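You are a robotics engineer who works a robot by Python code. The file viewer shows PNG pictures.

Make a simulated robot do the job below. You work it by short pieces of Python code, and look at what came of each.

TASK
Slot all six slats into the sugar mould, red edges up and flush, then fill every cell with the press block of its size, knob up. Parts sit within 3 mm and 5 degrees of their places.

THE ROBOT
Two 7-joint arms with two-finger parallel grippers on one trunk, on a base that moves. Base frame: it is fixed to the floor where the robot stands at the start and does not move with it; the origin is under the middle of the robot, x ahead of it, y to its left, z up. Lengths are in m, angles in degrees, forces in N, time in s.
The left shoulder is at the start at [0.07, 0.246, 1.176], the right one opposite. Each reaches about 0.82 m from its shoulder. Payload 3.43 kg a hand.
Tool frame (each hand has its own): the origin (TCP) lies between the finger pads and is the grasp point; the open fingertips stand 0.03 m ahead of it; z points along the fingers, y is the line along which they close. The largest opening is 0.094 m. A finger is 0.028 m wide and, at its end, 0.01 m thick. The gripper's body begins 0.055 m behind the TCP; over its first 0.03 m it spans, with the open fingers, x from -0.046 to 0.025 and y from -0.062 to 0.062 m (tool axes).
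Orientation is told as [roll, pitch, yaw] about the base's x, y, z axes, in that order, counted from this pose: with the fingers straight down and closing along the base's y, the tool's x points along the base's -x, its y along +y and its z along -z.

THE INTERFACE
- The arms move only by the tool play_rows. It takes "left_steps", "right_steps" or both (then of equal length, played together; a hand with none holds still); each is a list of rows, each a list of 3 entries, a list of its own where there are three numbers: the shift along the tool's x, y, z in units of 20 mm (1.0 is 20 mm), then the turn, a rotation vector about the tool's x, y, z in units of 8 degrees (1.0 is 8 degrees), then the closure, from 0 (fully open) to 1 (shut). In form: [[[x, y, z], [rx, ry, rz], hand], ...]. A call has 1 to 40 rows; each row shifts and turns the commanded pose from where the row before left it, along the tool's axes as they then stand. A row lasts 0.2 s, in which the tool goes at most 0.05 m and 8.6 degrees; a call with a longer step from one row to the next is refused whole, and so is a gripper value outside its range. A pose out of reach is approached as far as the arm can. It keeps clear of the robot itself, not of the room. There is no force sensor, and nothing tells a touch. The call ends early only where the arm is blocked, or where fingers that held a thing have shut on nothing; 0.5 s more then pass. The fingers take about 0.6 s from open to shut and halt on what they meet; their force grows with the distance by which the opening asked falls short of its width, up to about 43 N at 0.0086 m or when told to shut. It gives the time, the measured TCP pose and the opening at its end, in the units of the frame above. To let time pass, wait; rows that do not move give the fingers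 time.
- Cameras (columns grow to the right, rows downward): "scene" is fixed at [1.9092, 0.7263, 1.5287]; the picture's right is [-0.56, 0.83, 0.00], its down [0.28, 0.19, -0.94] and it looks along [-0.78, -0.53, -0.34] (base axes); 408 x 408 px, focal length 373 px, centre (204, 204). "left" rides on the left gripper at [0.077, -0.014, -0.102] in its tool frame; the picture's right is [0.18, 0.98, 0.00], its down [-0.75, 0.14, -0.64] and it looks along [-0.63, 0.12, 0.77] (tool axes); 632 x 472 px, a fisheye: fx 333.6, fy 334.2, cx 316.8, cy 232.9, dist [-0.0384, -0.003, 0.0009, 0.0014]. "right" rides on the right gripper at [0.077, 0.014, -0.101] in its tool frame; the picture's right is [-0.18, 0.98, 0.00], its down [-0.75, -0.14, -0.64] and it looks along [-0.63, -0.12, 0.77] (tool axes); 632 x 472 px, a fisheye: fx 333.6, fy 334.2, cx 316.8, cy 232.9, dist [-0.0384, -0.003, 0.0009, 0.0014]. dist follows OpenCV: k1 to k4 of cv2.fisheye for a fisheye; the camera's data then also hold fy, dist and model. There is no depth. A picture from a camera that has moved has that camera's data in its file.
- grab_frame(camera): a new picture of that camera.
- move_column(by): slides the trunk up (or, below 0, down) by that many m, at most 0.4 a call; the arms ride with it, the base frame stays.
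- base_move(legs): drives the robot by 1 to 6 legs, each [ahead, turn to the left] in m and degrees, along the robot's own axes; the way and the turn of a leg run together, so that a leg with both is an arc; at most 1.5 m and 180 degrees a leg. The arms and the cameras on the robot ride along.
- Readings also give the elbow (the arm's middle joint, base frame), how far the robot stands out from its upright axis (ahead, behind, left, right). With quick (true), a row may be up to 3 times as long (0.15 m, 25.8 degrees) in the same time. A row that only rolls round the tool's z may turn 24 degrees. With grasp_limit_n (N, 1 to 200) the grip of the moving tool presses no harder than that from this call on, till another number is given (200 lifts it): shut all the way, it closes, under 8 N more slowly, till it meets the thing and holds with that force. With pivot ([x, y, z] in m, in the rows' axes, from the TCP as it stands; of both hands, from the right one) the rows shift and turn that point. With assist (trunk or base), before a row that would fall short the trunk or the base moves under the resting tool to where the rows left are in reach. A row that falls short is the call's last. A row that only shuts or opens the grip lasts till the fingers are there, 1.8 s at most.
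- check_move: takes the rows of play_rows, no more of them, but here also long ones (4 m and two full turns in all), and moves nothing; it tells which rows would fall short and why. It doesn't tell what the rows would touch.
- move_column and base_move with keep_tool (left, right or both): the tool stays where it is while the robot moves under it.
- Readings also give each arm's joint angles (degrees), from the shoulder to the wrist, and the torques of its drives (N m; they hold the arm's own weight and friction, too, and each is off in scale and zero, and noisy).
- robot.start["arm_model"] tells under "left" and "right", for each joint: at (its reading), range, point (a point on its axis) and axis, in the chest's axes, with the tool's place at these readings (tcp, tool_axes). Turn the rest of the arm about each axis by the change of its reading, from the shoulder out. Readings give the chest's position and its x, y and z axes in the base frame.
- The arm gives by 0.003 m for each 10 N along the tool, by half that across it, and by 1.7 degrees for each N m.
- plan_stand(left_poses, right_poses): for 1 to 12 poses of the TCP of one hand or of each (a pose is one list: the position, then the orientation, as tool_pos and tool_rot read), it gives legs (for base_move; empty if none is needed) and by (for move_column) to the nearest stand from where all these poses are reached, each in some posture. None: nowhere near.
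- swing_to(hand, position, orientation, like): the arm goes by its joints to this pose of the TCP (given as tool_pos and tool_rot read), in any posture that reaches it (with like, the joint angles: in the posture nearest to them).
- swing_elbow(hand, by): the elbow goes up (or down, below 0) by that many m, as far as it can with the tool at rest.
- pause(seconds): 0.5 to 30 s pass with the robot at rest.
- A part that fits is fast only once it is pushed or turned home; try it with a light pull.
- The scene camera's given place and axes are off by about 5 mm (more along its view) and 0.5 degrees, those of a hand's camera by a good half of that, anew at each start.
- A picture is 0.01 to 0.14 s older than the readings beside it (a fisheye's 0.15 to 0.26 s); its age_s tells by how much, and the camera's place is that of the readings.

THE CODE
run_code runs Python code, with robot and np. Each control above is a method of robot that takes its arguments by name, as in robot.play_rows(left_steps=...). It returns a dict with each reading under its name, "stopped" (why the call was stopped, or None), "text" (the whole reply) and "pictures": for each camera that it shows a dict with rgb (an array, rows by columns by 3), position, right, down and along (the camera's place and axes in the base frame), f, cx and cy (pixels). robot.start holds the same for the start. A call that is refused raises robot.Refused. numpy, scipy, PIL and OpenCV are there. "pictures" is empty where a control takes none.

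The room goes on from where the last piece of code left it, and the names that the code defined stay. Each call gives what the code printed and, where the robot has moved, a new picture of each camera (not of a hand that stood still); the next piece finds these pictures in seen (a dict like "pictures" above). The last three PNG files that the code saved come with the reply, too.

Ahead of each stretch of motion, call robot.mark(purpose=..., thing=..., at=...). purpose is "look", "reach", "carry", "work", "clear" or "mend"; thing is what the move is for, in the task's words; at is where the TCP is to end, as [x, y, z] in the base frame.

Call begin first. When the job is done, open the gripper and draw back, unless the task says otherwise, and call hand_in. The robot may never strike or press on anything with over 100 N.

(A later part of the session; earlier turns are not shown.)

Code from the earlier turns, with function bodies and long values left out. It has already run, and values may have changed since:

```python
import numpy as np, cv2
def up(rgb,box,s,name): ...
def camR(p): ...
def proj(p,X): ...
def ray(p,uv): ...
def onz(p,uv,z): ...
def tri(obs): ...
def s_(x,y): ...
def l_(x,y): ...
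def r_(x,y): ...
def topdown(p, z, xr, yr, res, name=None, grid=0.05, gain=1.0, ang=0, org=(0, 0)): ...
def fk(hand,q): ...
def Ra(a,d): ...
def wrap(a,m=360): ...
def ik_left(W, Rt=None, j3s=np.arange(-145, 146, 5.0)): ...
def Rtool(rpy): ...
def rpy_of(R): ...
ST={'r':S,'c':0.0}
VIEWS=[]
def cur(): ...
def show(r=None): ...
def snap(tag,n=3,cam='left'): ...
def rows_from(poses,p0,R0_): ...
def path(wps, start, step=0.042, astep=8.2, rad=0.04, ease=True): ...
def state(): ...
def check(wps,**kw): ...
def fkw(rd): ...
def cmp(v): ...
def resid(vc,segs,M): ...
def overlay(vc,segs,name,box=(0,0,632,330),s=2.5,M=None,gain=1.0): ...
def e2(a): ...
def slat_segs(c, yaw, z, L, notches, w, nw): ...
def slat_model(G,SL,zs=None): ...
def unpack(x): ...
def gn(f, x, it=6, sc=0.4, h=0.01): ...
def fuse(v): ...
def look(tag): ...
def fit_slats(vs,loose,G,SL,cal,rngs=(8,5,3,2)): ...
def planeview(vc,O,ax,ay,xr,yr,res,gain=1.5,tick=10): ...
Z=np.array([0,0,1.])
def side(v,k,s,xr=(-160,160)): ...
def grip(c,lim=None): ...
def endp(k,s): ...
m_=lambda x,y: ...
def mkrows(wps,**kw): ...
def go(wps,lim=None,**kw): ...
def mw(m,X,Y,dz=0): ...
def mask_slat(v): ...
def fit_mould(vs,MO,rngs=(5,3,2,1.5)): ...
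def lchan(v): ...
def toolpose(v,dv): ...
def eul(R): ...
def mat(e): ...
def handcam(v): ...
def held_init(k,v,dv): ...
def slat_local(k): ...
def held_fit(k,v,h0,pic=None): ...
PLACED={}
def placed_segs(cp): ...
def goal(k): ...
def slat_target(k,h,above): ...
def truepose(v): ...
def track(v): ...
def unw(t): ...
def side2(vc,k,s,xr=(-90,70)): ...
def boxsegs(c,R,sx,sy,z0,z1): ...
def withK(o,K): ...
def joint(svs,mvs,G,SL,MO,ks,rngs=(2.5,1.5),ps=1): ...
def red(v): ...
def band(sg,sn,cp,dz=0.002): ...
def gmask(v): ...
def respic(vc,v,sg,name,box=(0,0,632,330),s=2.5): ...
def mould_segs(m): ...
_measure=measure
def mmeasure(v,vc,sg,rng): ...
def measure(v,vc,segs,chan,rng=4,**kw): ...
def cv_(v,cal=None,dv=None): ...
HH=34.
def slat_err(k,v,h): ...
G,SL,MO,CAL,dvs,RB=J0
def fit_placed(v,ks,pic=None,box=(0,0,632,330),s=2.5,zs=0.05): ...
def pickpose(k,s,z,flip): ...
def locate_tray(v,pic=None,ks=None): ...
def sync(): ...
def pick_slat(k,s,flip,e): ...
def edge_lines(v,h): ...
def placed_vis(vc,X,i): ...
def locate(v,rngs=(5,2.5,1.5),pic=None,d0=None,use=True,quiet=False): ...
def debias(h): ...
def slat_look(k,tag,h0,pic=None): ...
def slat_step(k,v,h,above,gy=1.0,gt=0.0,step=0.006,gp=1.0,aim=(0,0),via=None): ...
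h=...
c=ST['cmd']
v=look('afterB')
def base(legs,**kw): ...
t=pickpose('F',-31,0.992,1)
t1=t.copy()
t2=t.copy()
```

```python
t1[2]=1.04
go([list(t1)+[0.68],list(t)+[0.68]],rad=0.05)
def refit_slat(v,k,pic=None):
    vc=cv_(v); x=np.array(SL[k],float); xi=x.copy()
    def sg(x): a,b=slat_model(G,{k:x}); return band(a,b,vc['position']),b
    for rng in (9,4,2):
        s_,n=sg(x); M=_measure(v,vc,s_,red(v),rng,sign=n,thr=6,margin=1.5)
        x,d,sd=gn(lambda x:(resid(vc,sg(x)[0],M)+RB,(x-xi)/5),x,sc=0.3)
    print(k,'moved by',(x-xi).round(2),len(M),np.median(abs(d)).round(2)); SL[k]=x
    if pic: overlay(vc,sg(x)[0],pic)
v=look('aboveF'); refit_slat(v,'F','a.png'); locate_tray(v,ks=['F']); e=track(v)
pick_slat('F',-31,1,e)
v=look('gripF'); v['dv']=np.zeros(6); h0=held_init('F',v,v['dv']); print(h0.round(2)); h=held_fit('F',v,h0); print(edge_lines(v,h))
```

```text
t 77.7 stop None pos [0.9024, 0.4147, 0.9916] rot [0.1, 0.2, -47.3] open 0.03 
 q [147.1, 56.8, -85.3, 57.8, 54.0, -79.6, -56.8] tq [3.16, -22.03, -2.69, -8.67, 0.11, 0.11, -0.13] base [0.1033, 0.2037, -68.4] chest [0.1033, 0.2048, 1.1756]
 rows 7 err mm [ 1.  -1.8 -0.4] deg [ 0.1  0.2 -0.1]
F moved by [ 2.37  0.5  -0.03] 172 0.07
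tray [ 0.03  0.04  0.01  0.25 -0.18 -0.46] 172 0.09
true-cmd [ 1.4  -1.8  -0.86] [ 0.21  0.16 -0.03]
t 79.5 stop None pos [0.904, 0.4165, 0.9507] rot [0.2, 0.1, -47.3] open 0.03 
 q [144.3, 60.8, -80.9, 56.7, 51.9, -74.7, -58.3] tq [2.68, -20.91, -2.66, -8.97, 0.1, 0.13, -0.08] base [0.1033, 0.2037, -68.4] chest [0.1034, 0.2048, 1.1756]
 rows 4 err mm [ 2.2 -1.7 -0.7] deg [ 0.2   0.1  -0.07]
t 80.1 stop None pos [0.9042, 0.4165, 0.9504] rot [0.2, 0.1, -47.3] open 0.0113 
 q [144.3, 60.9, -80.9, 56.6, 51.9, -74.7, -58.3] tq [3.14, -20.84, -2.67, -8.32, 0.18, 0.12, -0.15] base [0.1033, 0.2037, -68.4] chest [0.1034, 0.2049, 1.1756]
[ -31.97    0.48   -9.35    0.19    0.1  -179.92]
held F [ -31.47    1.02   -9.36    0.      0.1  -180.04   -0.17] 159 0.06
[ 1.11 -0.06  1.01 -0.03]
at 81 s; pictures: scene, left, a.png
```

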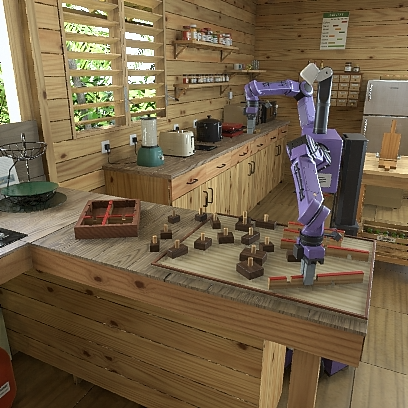

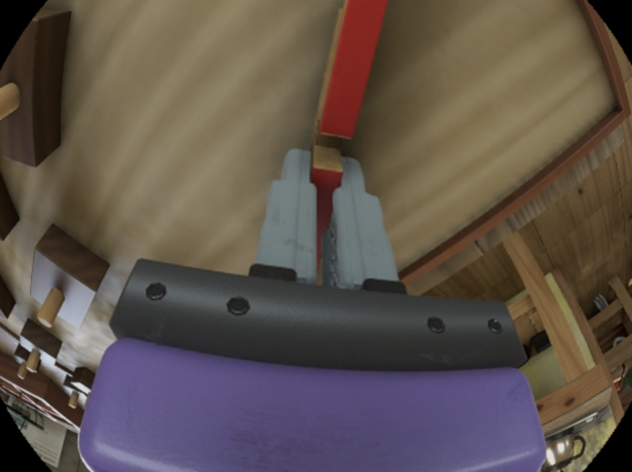

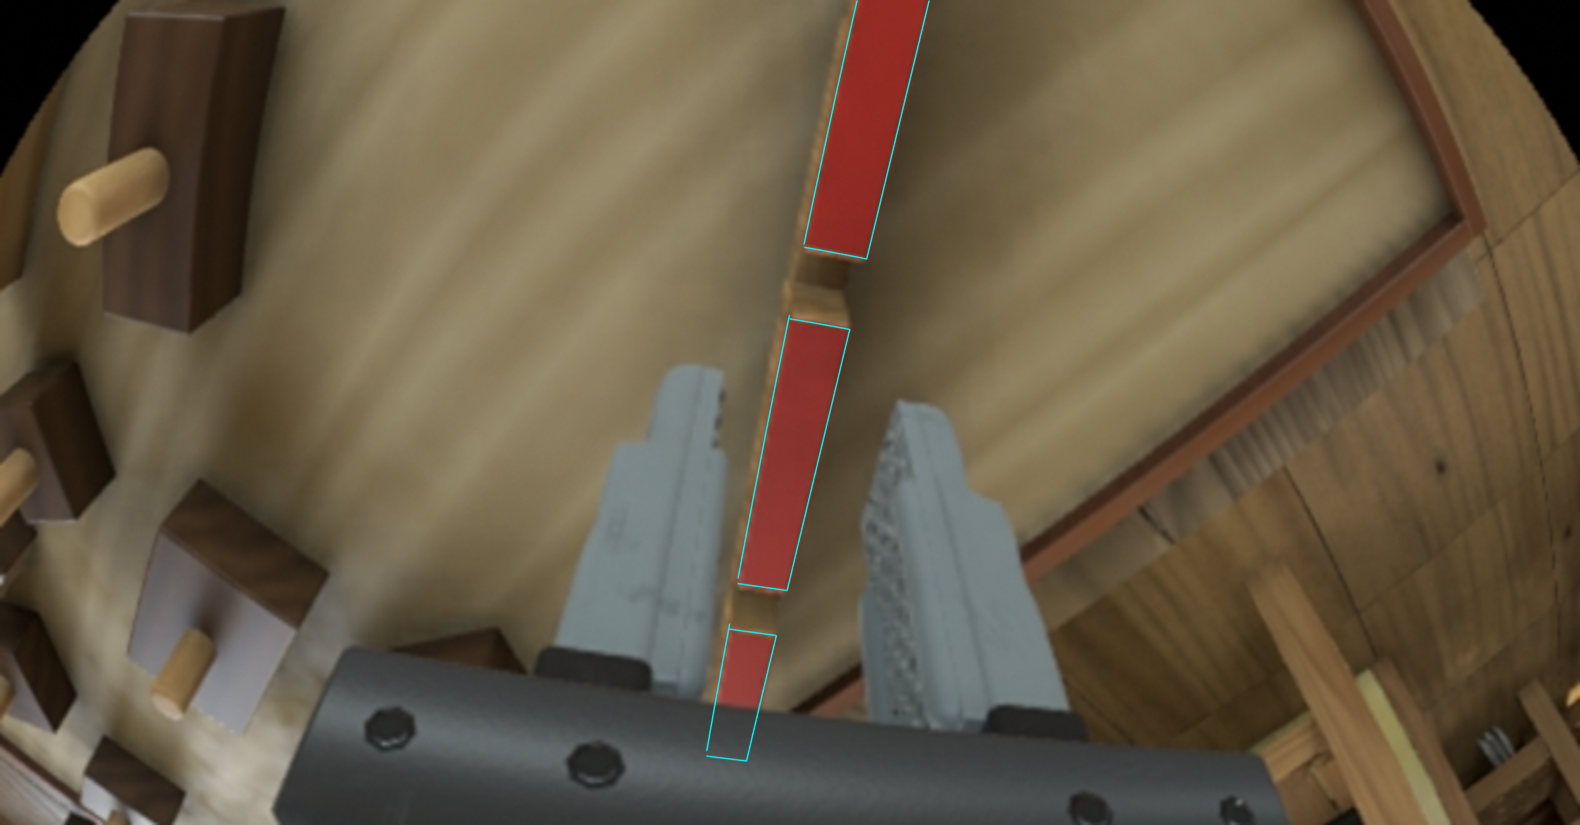

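```python
def after_leg(b,ahead,turn):
    th=np.radians(turn); ch=ahead if abs(th)<1e-6 else 2*ahead/th*np.sin(th/2); d=e2(b[2]+turn/2)[0]*ch; return np.array([b[0]+d[0],b[1]+d[1],b[2]+turn])
def before_leg(t,ahead,turn):
    # the pose to take now so that the leg brings the tool to t
    b=np.array(ST['r']['robot x, y, heading']); n=after_leg(b,ahead,turn); o=np.array(t,float)
    o[:3]=Ra(Z,-turn)@(o[:3]-[n[0],n[1],0])+[b[0],b[1],0]; o[5]-=turn; return unw(o)
def slat_target(k,h,above):
    X,Y,a=goal(k); U=mat([0,0,MO['yaw']+a])@mat(h[3:]).T; return np.r_[mw(MO,X,Y,HH+above)-U@h[:3]*1e-3,eul(U)]
robot.mark(purpose='carry',thing='third slat into the sugar mould',at=list(slat_target('F',h,-34)[:3]))
t=before_leg(slat_target('F',h,70),0.515,-17); t[3:5]=0; c=ST['cmd']; print(t)
w=[[c[0],c[1],1.045,0,0,c[5],1],list(t)+[1]]
r=check(w,rad=0.025)
if 'every row' in r['text']:
    go(w,rad=0.025); vF=look('liftF'); HS=[held_fit('F',vF,h0)]
    base([[0.515,-17]]); v,h=slat_look('F','overF',h0,'a.png')
```

```text
[   0.72472251    0.23345693    1.06198044    0.            0.         -121.23633972]
12 rows: every row is in reach
t 83.6 stop None pos [0.7252, 0.2323, 1.0607] rot [-0.1, -0.1, -121.3] open 0.0113 
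 q [155.5, 6.1, -74.1, 117.6, 44.6, -62.1, -127.0] tq [6.98, -12.33, -2.08, -8.21, 0.06, 0.12, -0.1] base [0.1033, 0.2037, -68.4] chest [0.1039, 0.2057, 1.1766]
 rows 12 err mm [ 0.5 -1.2 -1.3] deg [-0.1  -0.1  -0.06]
held F [ -31.48    0.98   -9.35    0.      0.1  -180.16   -0.29] 159 0.07
t 95.3 stop None pos [0.8278, -0.4432, 1.063] rot [0.4, -0.2, -137.8] open 0.0113 
 q [155.6, 6.1, -74.1, 117.8, 44.5, -61.8, -127.1] tq [6.36, -12.02, -2.15, -7.95, 0.17, 0.19, -0.08] base [0.2196, -0.2941, -84.8] chest [0.2226, -0.2918, 1.1762]
 edge clearance 0.3194463750894095 [0.44, 0.272, 0.666, 0.457]
held F [ -31.47    1.06   -9.34   -0.      0.1  -180.26   -0.29] 150 0.11
locate [-0.08 -0.16  0.08 -1.56 -2.24 -2.17] 608 254 0.23
bottom mid (along,across,above rim) [ 3.1  -3.02 68.  ] ends across -4.1 -1.95 ends z 68.1 67.9 rpy [-0.3   0.03  0.41]
true-cmd [-0.83 -6.35 -3.03] [-0.1   0.27 -0.04]
at 96 s; pictures: scene, right, left, a.png
```

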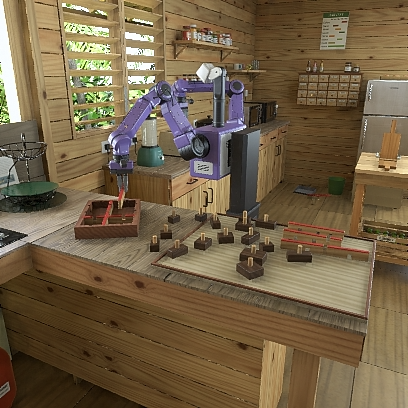

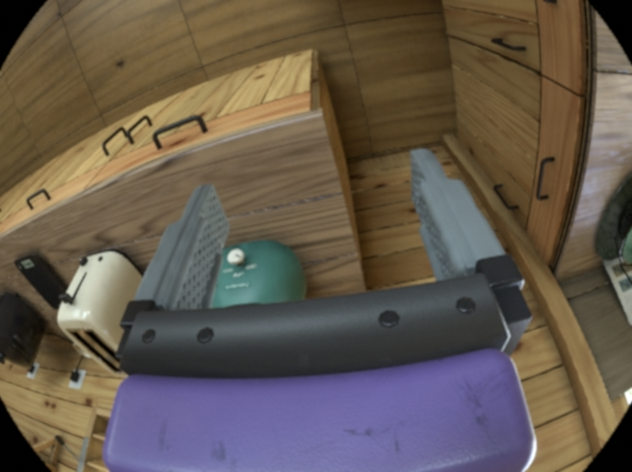

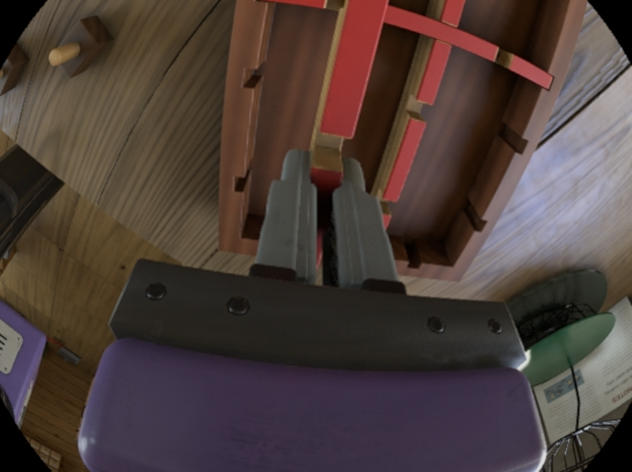

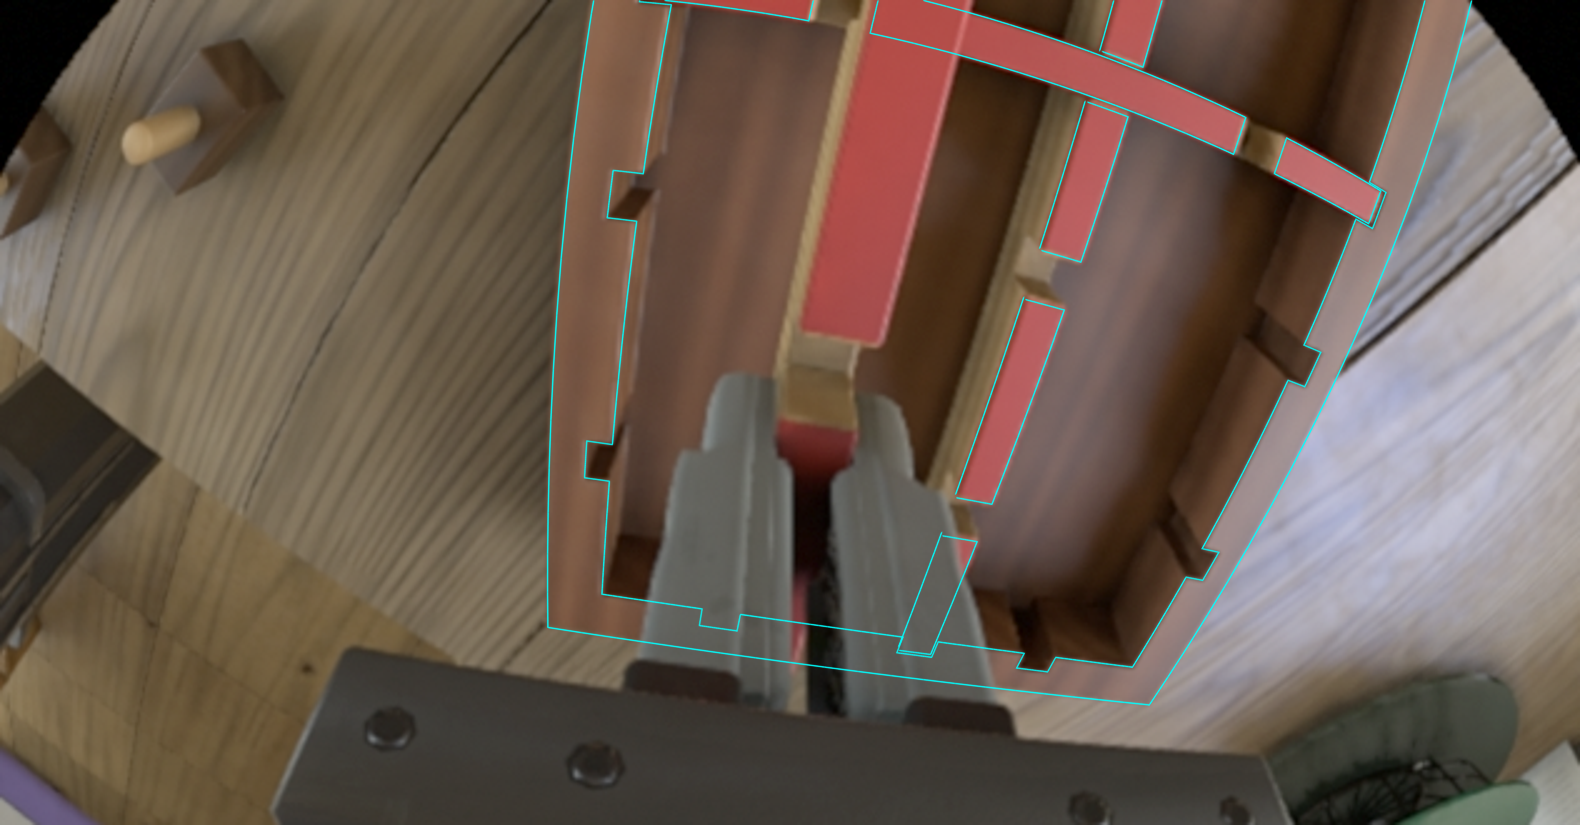

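```python
show(); sync(); HS=[held_fit('F',a,h0) for a in VIEWS if a['tag'] in('gripF','liftF')]; h=debias(np.mean(HS,0))
AIM=(0.2,0.3)
slat_step('F',v,h,18,gt=0.8,step=0.02,aim=AIM,via=45); v,h=slat_look('F','hoverF1',h0)
slat_step('F',v,h,6,gt=0.5,aim=AIM,gp=0.7); v,h=slat_look('F','hoverF2',h0,'a.png')
```

```text
t 95.8 stop None pos [0.8283, -0.4468, 1.0623] rot [0.1, 0.0, -137.9] open 0.0113 
 q [155.6, 6.0, -74.1, 117.7, 44.4, -61.8, -127.1] tq [6.77, -11.19, -2.49, -8.04, 0.18, 0.2, -0.1] base [0.2197, -0.2944, -84.9] chest [0.2236, -0.2946, 1.1761]
held F [ -31.47    1.02   -9.36    0.      0.1  -180.04   -0.17] 159 0.06
held F [ -31.48    0.98   -9.35    0.      0.1  -180.16   -0.29] 159 0.07
t 97.0 stop None pos [0.8225, -0.4478, 1.0111] rot [0.0, 0.0, -138.5] open 0.0113 
 q [154.1, 11.5, -70.4, 120.2, 43.7, -51.6, -132.2] tq [6.61, -11.43, -2.01, -7.32, 0.16, 0.14, -0.11] base [0.2197, -0.2944, -84.9] chest [0.2233, -0.2955, 1.1762]
 rows 4 err mm [-1.4 -1.6 -1.2] deg [ 0.14 -0.02 -0.08]
held F [ -31.49    1.09   -9.33   -0.      0.1  -180.22   -0.34] 152 0.1
locate [-0.09 -0.18  0.14 -0.65 -0.22 -0.99] 521 311 0.2
bottom mid (along,across,above rim) [ 0.56  0.45 17.72] ends across 0.53 0.38 ends z 17.9 17.6 rpy [-0.21  0.06 -0.03]
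true-cmd [-1.23 -2.27 -2.58] [0.35 0.02 0.07]
t 98.4 stop None pos [0.8229, -0.4472, 1.0006] rot [0.0, 0.0, -138.5] open 0.0113 
 q [152.8, 12.5, -70.0, 120.4, 45.3, -50.2, -134.1] tq [7.27, -12.97, -2.36, -7.06, 0.08, 0.18, -0.06] base [0.2197, -0.2944, -84.9] chest [0.2232, -0.2957, 1.1762]
 rows 2 err mm [-0.9 -0.7  0.1] deg [ 0.24 -0.05 -0.11]
held F [ -31.49    1.11   -9.34   -0.      0.1  -180.19   -0.33] 153 0.09
locate [-0.11 -0.12  0.08 -0.78  0.12 -1.51] 532 329 0.2
bottom mid (along,across,above rim) [0.76 1.15 7.65] ends across 1.24 1.05 ends z 7.9 7.4 rpy [-0.19  0.1  -0.04]
true-cmd [-1.43 -1.3  -0.89] [ 0.43 -0.05  0.05]
at 99 s; pictures: scene, left, a.png
```

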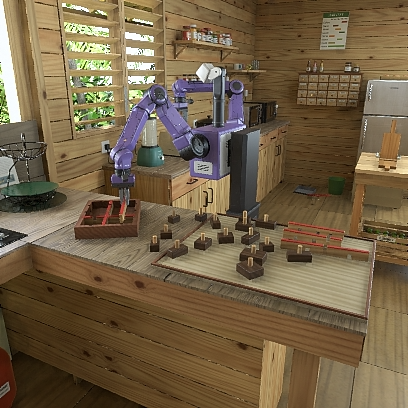

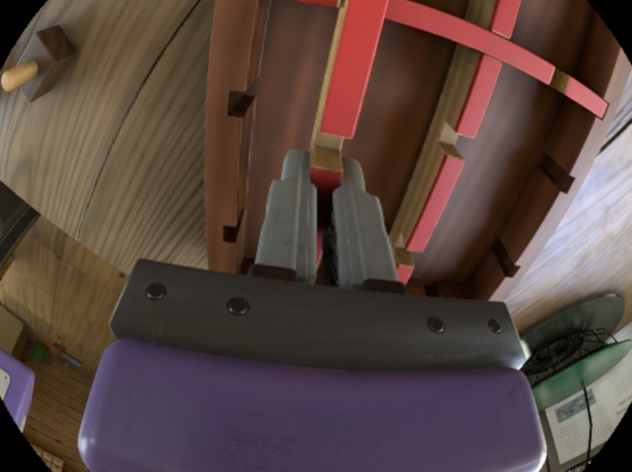

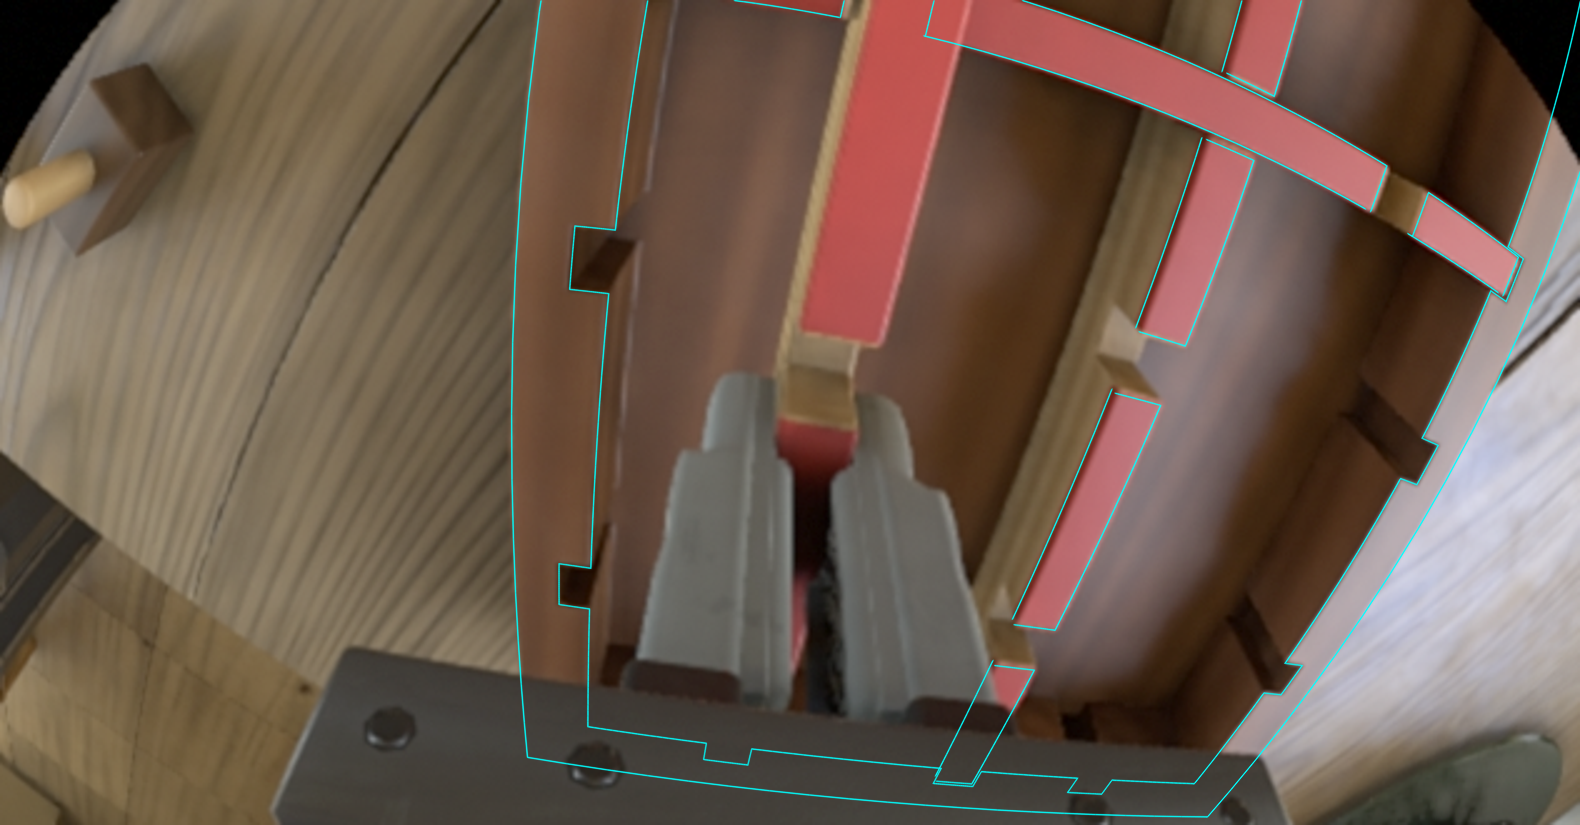

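```python
AIM=(0.2,0.15)
slat_step('F',v,h,2.5,aim=AIM,gp=0.7,step=0.002); v,h=slat_look('F','hoverF3',h0)
```

```text
t 100.0 stop None pos [0.8234, -0.4473, 0.9945] rot [0.0, 0.0, -138.5] open 0.0113 
 q [152.6, 13.4, -69.4, 120.4, 45.2, -49.0, -134.6] tq [6.63, -11.43, -2.14, -7.25, 0.14, 0.13, -0.09] base [0.2197, -0.2944, -84.9] chest [0.2233, -0.2957, 1.1762]
 rows 4 err mm [-0.6 -0.  -0.8] deg [ 0.24 -0.05 -0.15]
held F [ -31.49    1.09   -9.34   -0.      0.1  -180.21   -0.3 ] 152 0.1
locate [-0.15 -0.19  0.14 -1.4  -0.39 -1.09] 523 333 0.21
bottom mid (along,across,above rim) [0.37 0.62 1.36] ends across 0.77 0.46 ends z 1.6 1.2 rpy [-0.21  0.07 -0.06]
true-cmd [-1.59 -1.15 -1.99] [ 0.45 -0.03  0.  ]
at 100 s; pictures: scene, left
```

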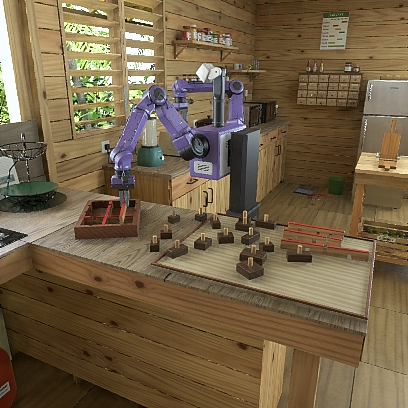

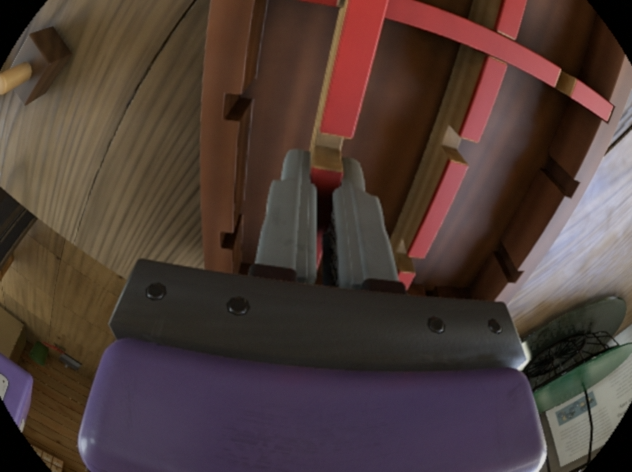

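```python
slat_step('F',v,h,-2.5,aim=AIM,gp=0.8,step=0.0015,via=0.9); v,h=slat_look('F','inF1',h0)
```

```text
t 101.6 stop None pos [0.8222, -0.4491, 0.9901] rot [0.0, 0.5, -138.4] open 0.0113 
 q [152.1, 13.5, -68.9, 120.5, 45.2, -47.9, -134.7] tq [6.12, -9.97, -2.26, -6.53, 0.17, 0.04, -0.11] base [0.2197, -0.2944, -84.9] chest [0.2222, -0.2967, 1.1758]
 rows 4 err mm [-1.9 -1.4 -1.3] deg [ 0.24  0.45 -0.11]
held F [ -31.45    1.09   -9.35   -0.      0.1  -180.25   -0.31] 153 0.09
locate [-0.13 -0.15  0.12 -0.73  0.22 -0.01] 520 337 0.19
bottom mid (along,across,above rim) [ 0.23  0.16 -1.54] ends across 0.25 0.07 ends z -2.9 -0.2 rpy [-0.24 -0.51 -0.03]
true-cmd [-1.88 -1.49 -1.31] [0.48 0.56 0.01]
at 102 s; pictures: scene, left
```

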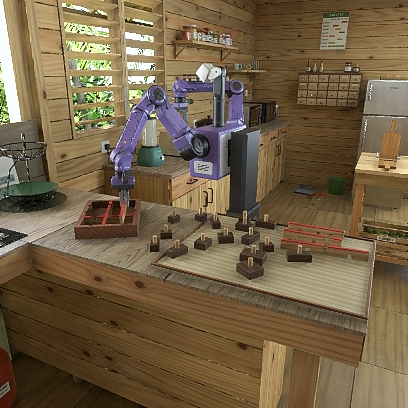

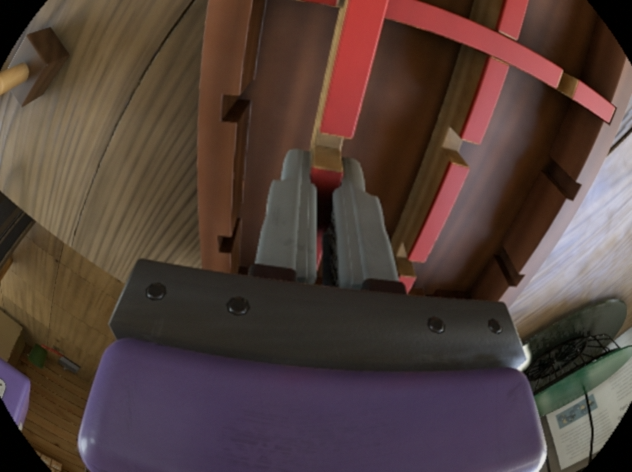

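```python
ex,ey=e2(MO['yaw'])
t=ST['cmd'].copy(); t[:3]+=(-0.3*ex-0.3*ey)*1e-3; t[4]+=0.3; t[5]-=0.17
go([list(t)],step=0.0003,ease=False); v,h=slat_look('F','inF2',h0); show()
```

```text
t 102.5 stop None pos [0.8222, -0.4491, 0.99] rot [0.0, 0.5, -138.4] open 0.0113 
 q [152.1, 13.5, -68.9, 120.5, 45.2, -47.9, -134.7] tq [6.88, -10.42, -2.12, -6.2, 0.11, 0.02, -0.14] base [0.2197, -0.2944, -84.9] chest [0.2223, -0.2968, 1.1758]
 rows 2 err mm [-1.9 -1.  -1.4] deg [0.24 0.15 0.06]
held F [ -31.45    1.1    -9.35   -0.      0.1  -180.23   -0.32] 155 0.1
locate [-0.1  -0.15  0.12 -0.71  0.18  0.  ] 520 336 0.19
bottom mid (along,across,above rim) [ 0.18  0.14 -1.54] ends across 0.25 0.02 ends z -2.9 -0.2 rpy [-0.25 -0.51 -0.04]
true-cmd [-1.89 -1.09 -1.31] [0.49 0.25 0.18]
t 103.0 stop None pos [0.8221, -0.4491, 0.99] rot [0.0, 0.5, -138.4] open 0.0113 
 q [152.1, 13.5, -68.9, 120.5, 45.2, -47.9, -134.7] tq [6.5, -10.64, -2.47, -6.55, 0.13, 0.03, -0.12] base [0.2197, -0.2944, -84.9] chest [0.2223, -0.2968, 1.1758]
at 103 s; pictures: scene
```

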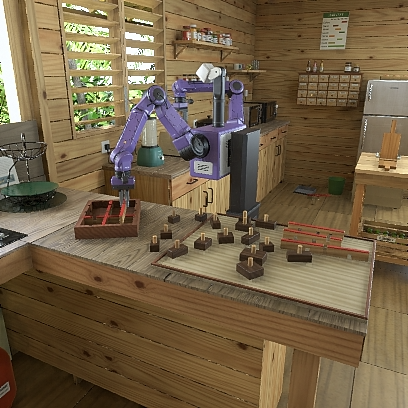

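```python
t=ST['cmd'].copy(); t[:3]+=(-0.2*ex-0.25*ey)*1e-3; t[4]+=0.15; t[5]-=0.2
go([list(t)],step=0.0002,ease=False); v,h=slat_look('F','inF3',h0); show()
```

```text
t 103.7 stop None pos [0.8223, -0.4494, 0.9896] rot [-0.1, 0.5, -138.5] open 0.0113 
 q [151.9, 13.5, -68.8, 120.4, 45.1, -47.9, -134.5] tq [6.62, -12.9, -2.13, -7.95, 0.09, 0.14, -0.26] base [0.2197, -0.2944, -84.9] chest [0.2227, -0.2964, 1.1758]
 rows 2 err mm [-1.8 -1.  -1.8] deg [ 0.14 -0.    0.16]
held F [ -31.45    1.07   -9.35   -0.      0.1  -180.19   -0.31] 154 0.12
locate [-0.12 -0.11  0.1  -0.44  0.19  0.22] 516 337 0.19
bottom mid (along,across,above rim) [ 0.1  -0.07 -2.06] ends across 0.31 -0.44 ends z -3.5 -0.7 rpy [-0.17 -0.53 -0.14]
true-cmd [-1.83 -0.98 -1.85] [0.41 0.13 0.28]
t 104.2 stop None pos [0.8226, -0.4492, 0.9889] rot [0.0, 0.6, -138.5] open 0.0113 
 q [152.0, 13.5, -68.8, 120.5, 45.1, -47.8, -134.7] tq [7.02, -12.57, -1.91, -7.01, 0.07, 0.15, -0.31] base [0.2197, -0.2944, -84.9] chest [0.2226, -0.2965, 1.1758]
at 104 s; pictures: scene
```

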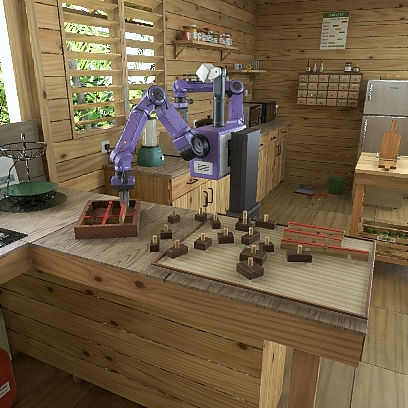

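```python
t=ST['cmd'].copy(); t[2]-=0.004; t[4]-=0.45; t[5]+=0.1
go([list(t)],step=0.0015,ease=False); v,h=slat_look('F','inF4',h0); show()
```

```text
t 105.0 stop None pos [0.8235, -0.4481, 0.9869] rot [-0.1, 0.2, -138.5] open 0.0113 
 q [152.0, 14.3, -68.6, 120.2, 45.1, -47.7, -134.8] tq [6.53, -11.54, -1.94, -7.4, 0.09, 0.12, -0.19] base [0.2197, -0.2944, -84.9] chest [0.224, -0.2954, 1.1763]
 rows 3 err mm [-0.6  0.3 -0.5] deg [0.14 0.15 0.06]
held F [ -31.45    1.05   -9.35   -0.      0.1  -180.19   -0.31] 156 0.1
locate [-0.14 -0.14  0.12 -0.99 -0.43 -0.9 ] 506 339 0.21
bottom mid (along,across,above rim) [-0.22 -0.45 -6.06] ends across -0.35 -0.55 ends z -6.2 -5.9 rpy [-0.04 -0.06 -0.04]
true-cmd [-1.44 -1.36 -1.57] [0.29 0.1  0.28]
t 105.5 stop None pos [0.8233, -0.4483, 0.9869] rot [-0.1, 0.2, -138.5] open 0.0113 
 q [152.0, 14.4, -68.6, 120.2, 45.1, -47.7, -134.8] tq [7.09, -11.84, -2.25, -7.2, 0.09, 0.1, -0.17] base [0.2197, -0.2944, -84.9] chest [0.2239, -0.2956, 1.1763]
at 105 s; pictures: scene, left
```

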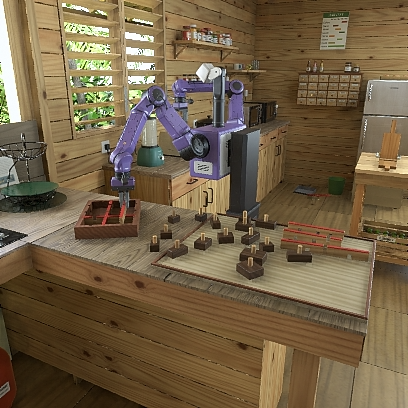

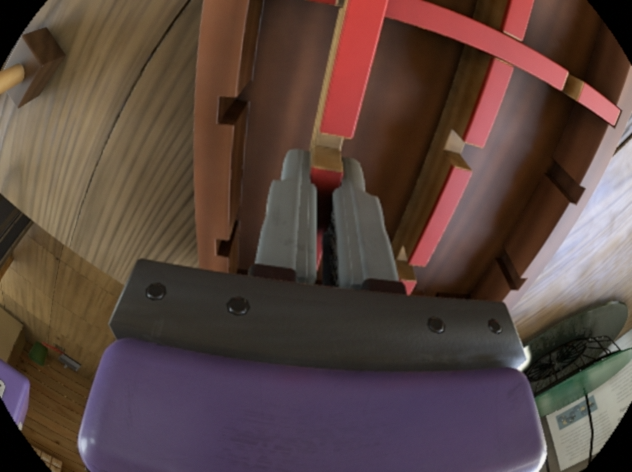

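```python
slat_step('F',v,h,-14,aim=(0.1,0.0),gp=0.7,gy=0,step=0.003); v,h=slat_look('F','inF5',h0); show()
overlay(cv_(v,None,v['dv']),placed_segs(v['position'])[0],'a.png',box=(280,0,450,70),s=8,gain=1.3);
```

```text
t 106.6 stop None pos [0.8247, -0.4498, 0.9793] rot [-0.1, 0.2, -138.5] open 0.0113 
 q [151.7, 15.5, -68.0, 120.2, 45.0, -46.1, -135.5] tq [6.88, -11.78, -1.79, -7.42, 0.13, 0.19, -0.13] base [0.2197, -0.2944, -84.9] chest [0.2238, -0.2956, 1.1763]
 rows 4 err mm [ 0.6 -1.7 -0.2] deg [0.14 0.15 0.06]
held F [ -31.45    1.08   -9.35    0.      0.1  -180.14   -0.26] 158 0.12
locate [-0.1  -0.12  0.07 -1.72  0.53 -1.41] 488 349 0.22
bottom mid (along,across,above rim) [  0.13  -0.43 -14.04] ends across -0.31 -0.54 ends z -14.3 -13.7 rpy [-0.01 -0.12 -0.04]
true-cmd [-1.18 -1.52 -1.67] [0.25 0.16 0.26]
t 107.1 stop None pos [0.8248, -0.4498, 0.9793] rot [-0.1, 0.2, -138.5] open 0.0113 
 q [151.7, 15.5, -68.0, 120.2, 45.1, -46.1, -135.5] tq [6.96, -12.2, -2.08, -6.76, 0.16, 0.08, -0.14] base [0.2197, -0.2944, -84.9] chest [0.2238, -0.2956, 1.1763]
at 107 s; pictures: scene, left, a.png
```

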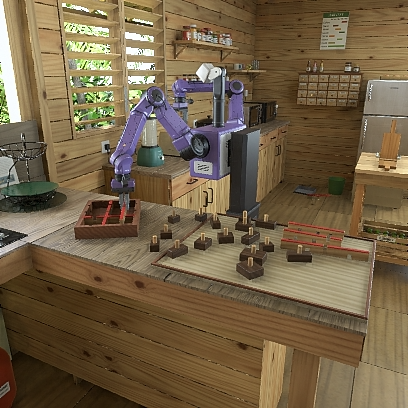

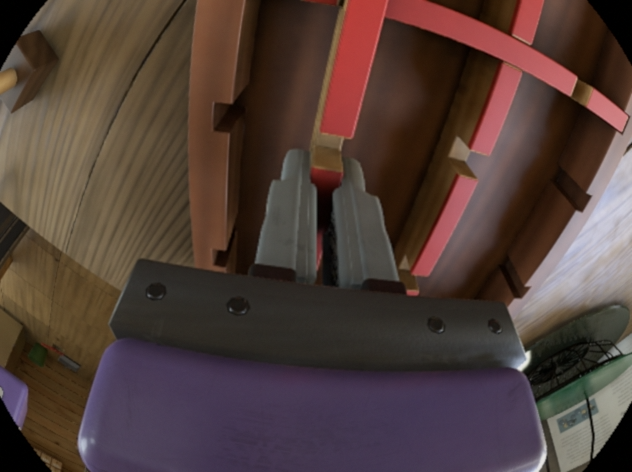

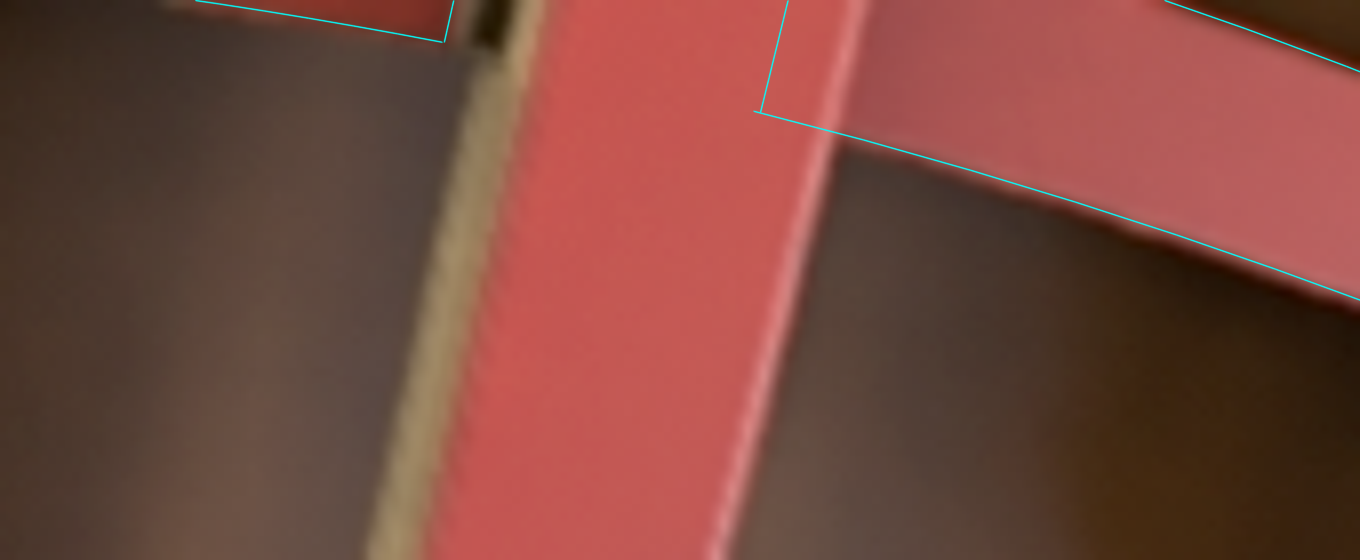

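```python
slat_step('F',v,h,-19.5,aim=(-0.15,0.0),gp=0.7,gy=0,step=0.002,via=-15.5); v,h=slat_look('F','inF6',h0); show()
```

```text
t 108.5 stop None pos [0.8228, -0.4485, 0.9729] rot [-0.1, 0.1, -138.5] open 0.0113 
 q [151.7, 16.3, -67.7, 120.3, 45.0, -45.0, -136.2] tq [7.18, -11.54, -2.72, -5.76, -0.02, 0.07, -0.24] base [0.2197, -0.2944, -84.9] chest [0.2239, -0.2957, 1.1763]
 rows 4 err mm [-0.9 -0.5 -1.2] deg [0.14 0.05 0.06]
held F [ -31.45    1.1    -9.35   -0.      0.1  -180.13   -0.26] 158 0.13
locate [-0.05 -0.11  0.1  -0.48 -0.12 -0.24] 485 349 0.23
bottom mid (along,across,above rim) [  0.18   0.54 -19.31] ends across 0.32 0.76 ends z -19.4 -19.2 rpy [-0.1  -0.04  0.08]
true-cmd [-1.42 -0.8  -1.51] [0.34 0.08 0.36]
t 109.0 stop None pos [0.8227, -0.4483, 0.9727] rot [0.0, 0.1, -138.4] open 0.0113 
 q [151.7, 16.3, -67.7, 120.4, 45.0, -44.9, -136.2] tq [6.26, -12.02, -2.77, -5.43, -0.05, -0.11, -0.23] base [0.2197, -0.2944, -84.9] chest [0.224, -0.2959, 1.1763]
at 109 s; pictures: scene, left
```

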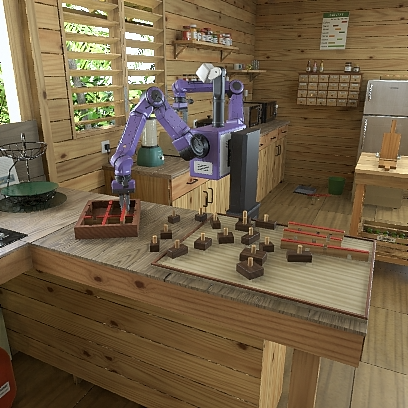

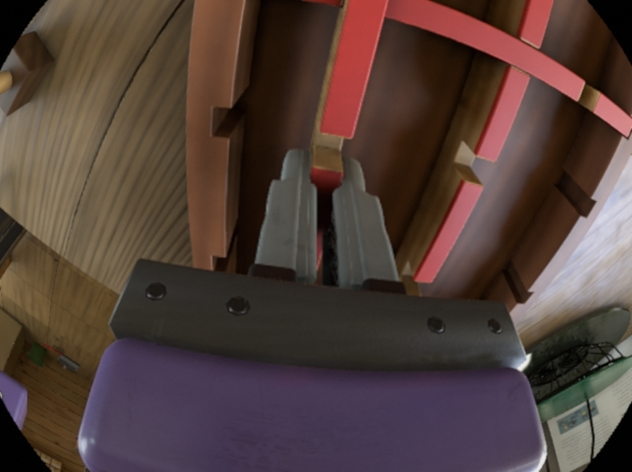

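```python
slat_step('F',v,h,-33.3,aim=(0.1,0.1),gp=0.6,gy=0,step=0.005)
robot.mark(purpose='clear',thing='third slat',at=[0.85,-0.42,1.08])
grip(0.68); c=ST['cmd']
go([[c[0],c[1],1.015,0,0,c[5],0.68],[0.86,-0.41,1.085,0,0,-60,0.68]],rad=0.02)
PLACED['F']=np.r_[goal('F'),0.]
v=look('afterF'); locate(v,use=False); fit_placed(v,['D','B','F'],'a.png')
```

```text
t 110.2 stop None pos [0.8235, -0.4487, 0.959] rot [-0.1, 0.1, -138.5] open 0.0113 
 q [151.1, 18.4, -66.6, 120.1, 44.8, -42.5, -137.3] tq [6.14, -11.77, -1.59, -6.27, 0.03, -0.02, -0.15] base [0.2197, -0.2944, -84.9] chest [0.2239, -0.2956, 1.1763]
 rows 4 err mm [-0.4 -0.5 -1.2] deg [0.14 0.05 0.06]
t 110.7 stop None pos [0.8236, -0.4486, 0.9588] rot [-0.1, 0.2, -138.6] open 0.03 
 q [151.1, 18.5, -66.5, 120.0, 44.7, -42.5, -137.4] tq [6.51, -12.61, -1.78, -6.84, 0.18, 0.03, -0.06] base [0.2197, -0.2944, -84.9] chest [0.2238, -0.2955, 1.1763]
t 113.5 stop None pos [0.8592, -0.4093, 1.0857] rot [0.3, -0.2, -60.2] open 0.03 
 q [144.8, 8.8, -85.8, 111.4, 60.3, -74.2, -60.0] tq [6.23, -10.65, -4.5, -8.09, 0.17, 0.03, -0.02] base [0.2197, -0.2944, -84.9] chest [0.2238, -0.2954, 1.1762]
 rows 12 err mm [-0.8  0.7  0.7] deg [ 0.3 -0.2 -0.2]
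locate [ 0.02 -0.14  0.11 -0.16 -1.75 -1.91] 594 0 0.12
D off (X,Y,yaw,z) [0.17 0.76 0.1  0.01]
B off (X,Y,yaw,z) [ 0.39  0.63 -0.08  0.  ]
F off (X,Y,yaw,z) [ 0.48  0.58 -0.11  0.  ]
641 0.15
at 114 s; pictures: scene, left, a.png
```

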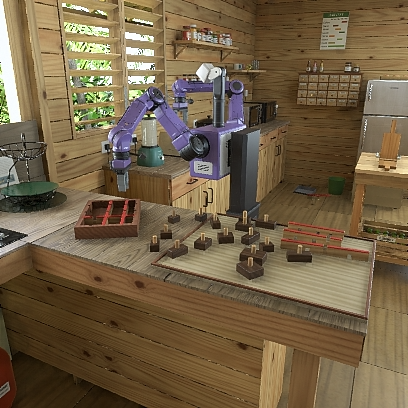

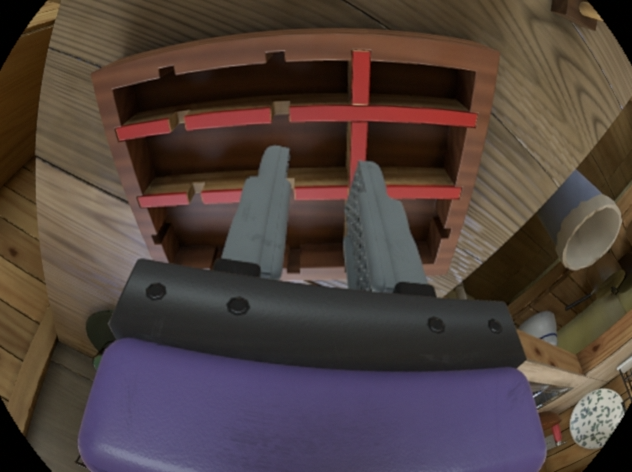

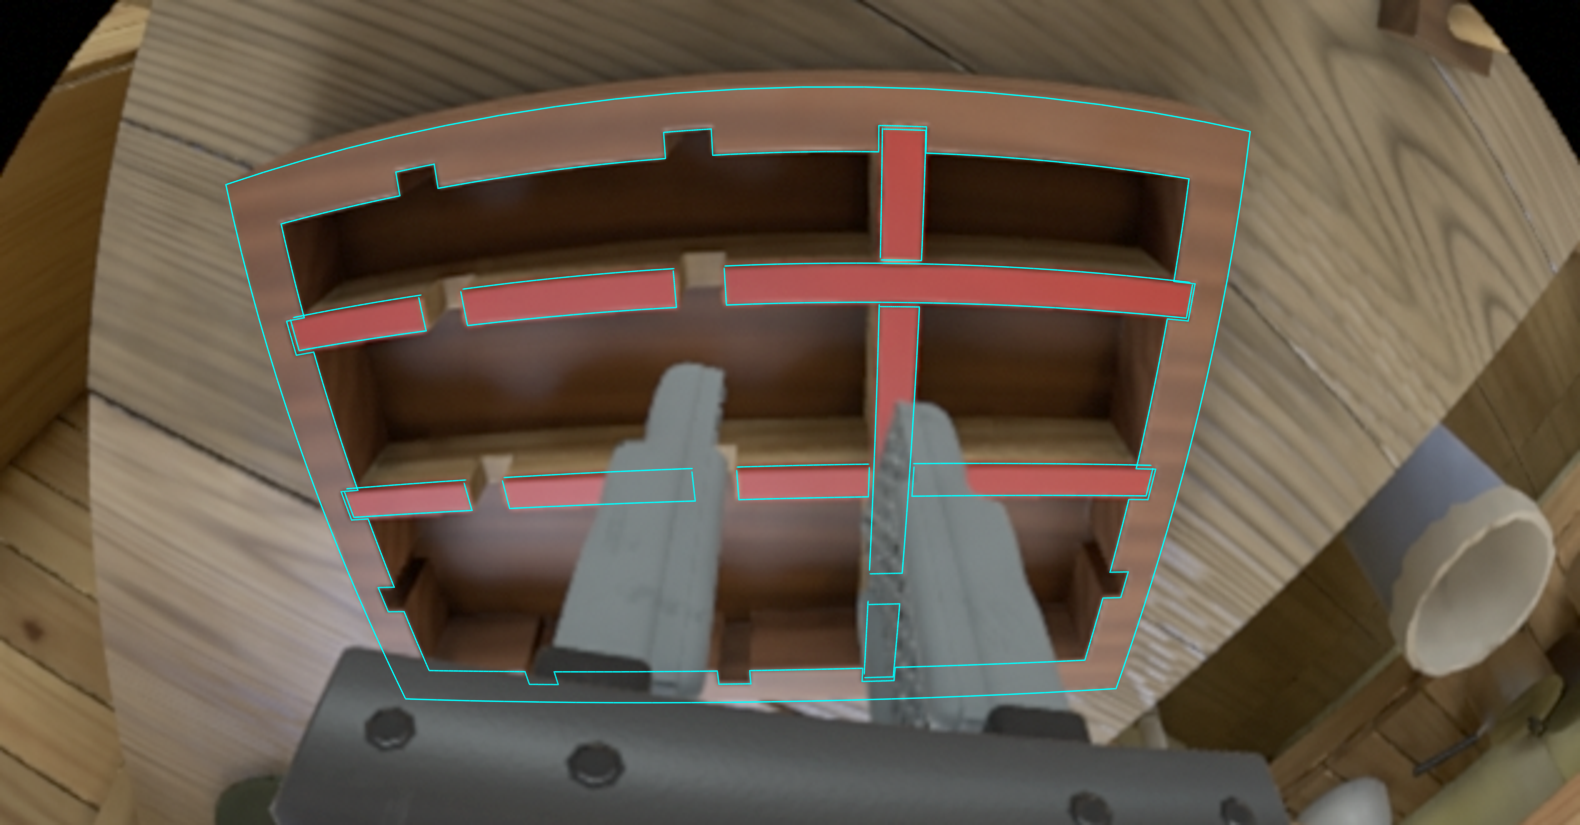

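```python
vG=v
robot.mark(purpose='reach',thing='fourth slat (short, two notches down)',at=list(pickpose('C',33,0.95,1)[:3]))
base([[0,55]]); vH=look('turn3'); sync()
t=pickpose('C',33,0.99,1); t1=t.copy(); t1[2]=1.05; t2=t.copy(); t2[2]=0.95
r=check([list(t1)+[0.68],list(t2)+[0.68]]);print(t)
if 'every row' in r['text']:
    go([list(t1)+[0.68],list(t)+[0.68]],rad=0.05)
    v=look('aboveC'); locate_tray(v,'a.png'); e=track(v)
```

```text
t 117.2 stop None pos [0.6794, 0.1652, 1.0848] rot [-0.1, -0.1, -4.5] open 0.03 
 q [144.9, 9.1, -85.8, 111.1, 60.1, -74.6, -59.5] tq [6.62, -11.61, -4.29, -7.79, 0.18, 0.07, -0.09] base [0.2239, -0.2967, -29.5] chest [0.2241, -0.2949, 1.1762]
 edge clearance 0.315606044833955 [0.444, 0.272, 0.678, 0.457]
16 rows: every row is in reach
[ 0.59805161  0.2887561   0.99        0.          0.         99.11421785]
t 121.5 stop None pos [0.5971, 0.289, 0.9905] rot [0.0, -0.2, 99.0] open 0.03 
 q [136.5, 37.8, -94.1, 100.2, 75.1, -71.3, 18.1] tq [3.83, -15.13, -6.06, -5.62, 0.11, -0.03, -0.04] base [0.2239, -0.2967, -29.5] chest [0.2244, -0.295, 1.176]
 rows 15 err mm [-1.   0.2  0.5] deg [ 0.   -0.2  -0.11]
tray [-0.03  0.12  0.2   1.55  1.16  0.63] 463 0.21
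true-cmd [0.48 0.88 1.24] [ 0.15 -0.1   0.09]
at 122 s; pictures: scene, right, left, a.png
```

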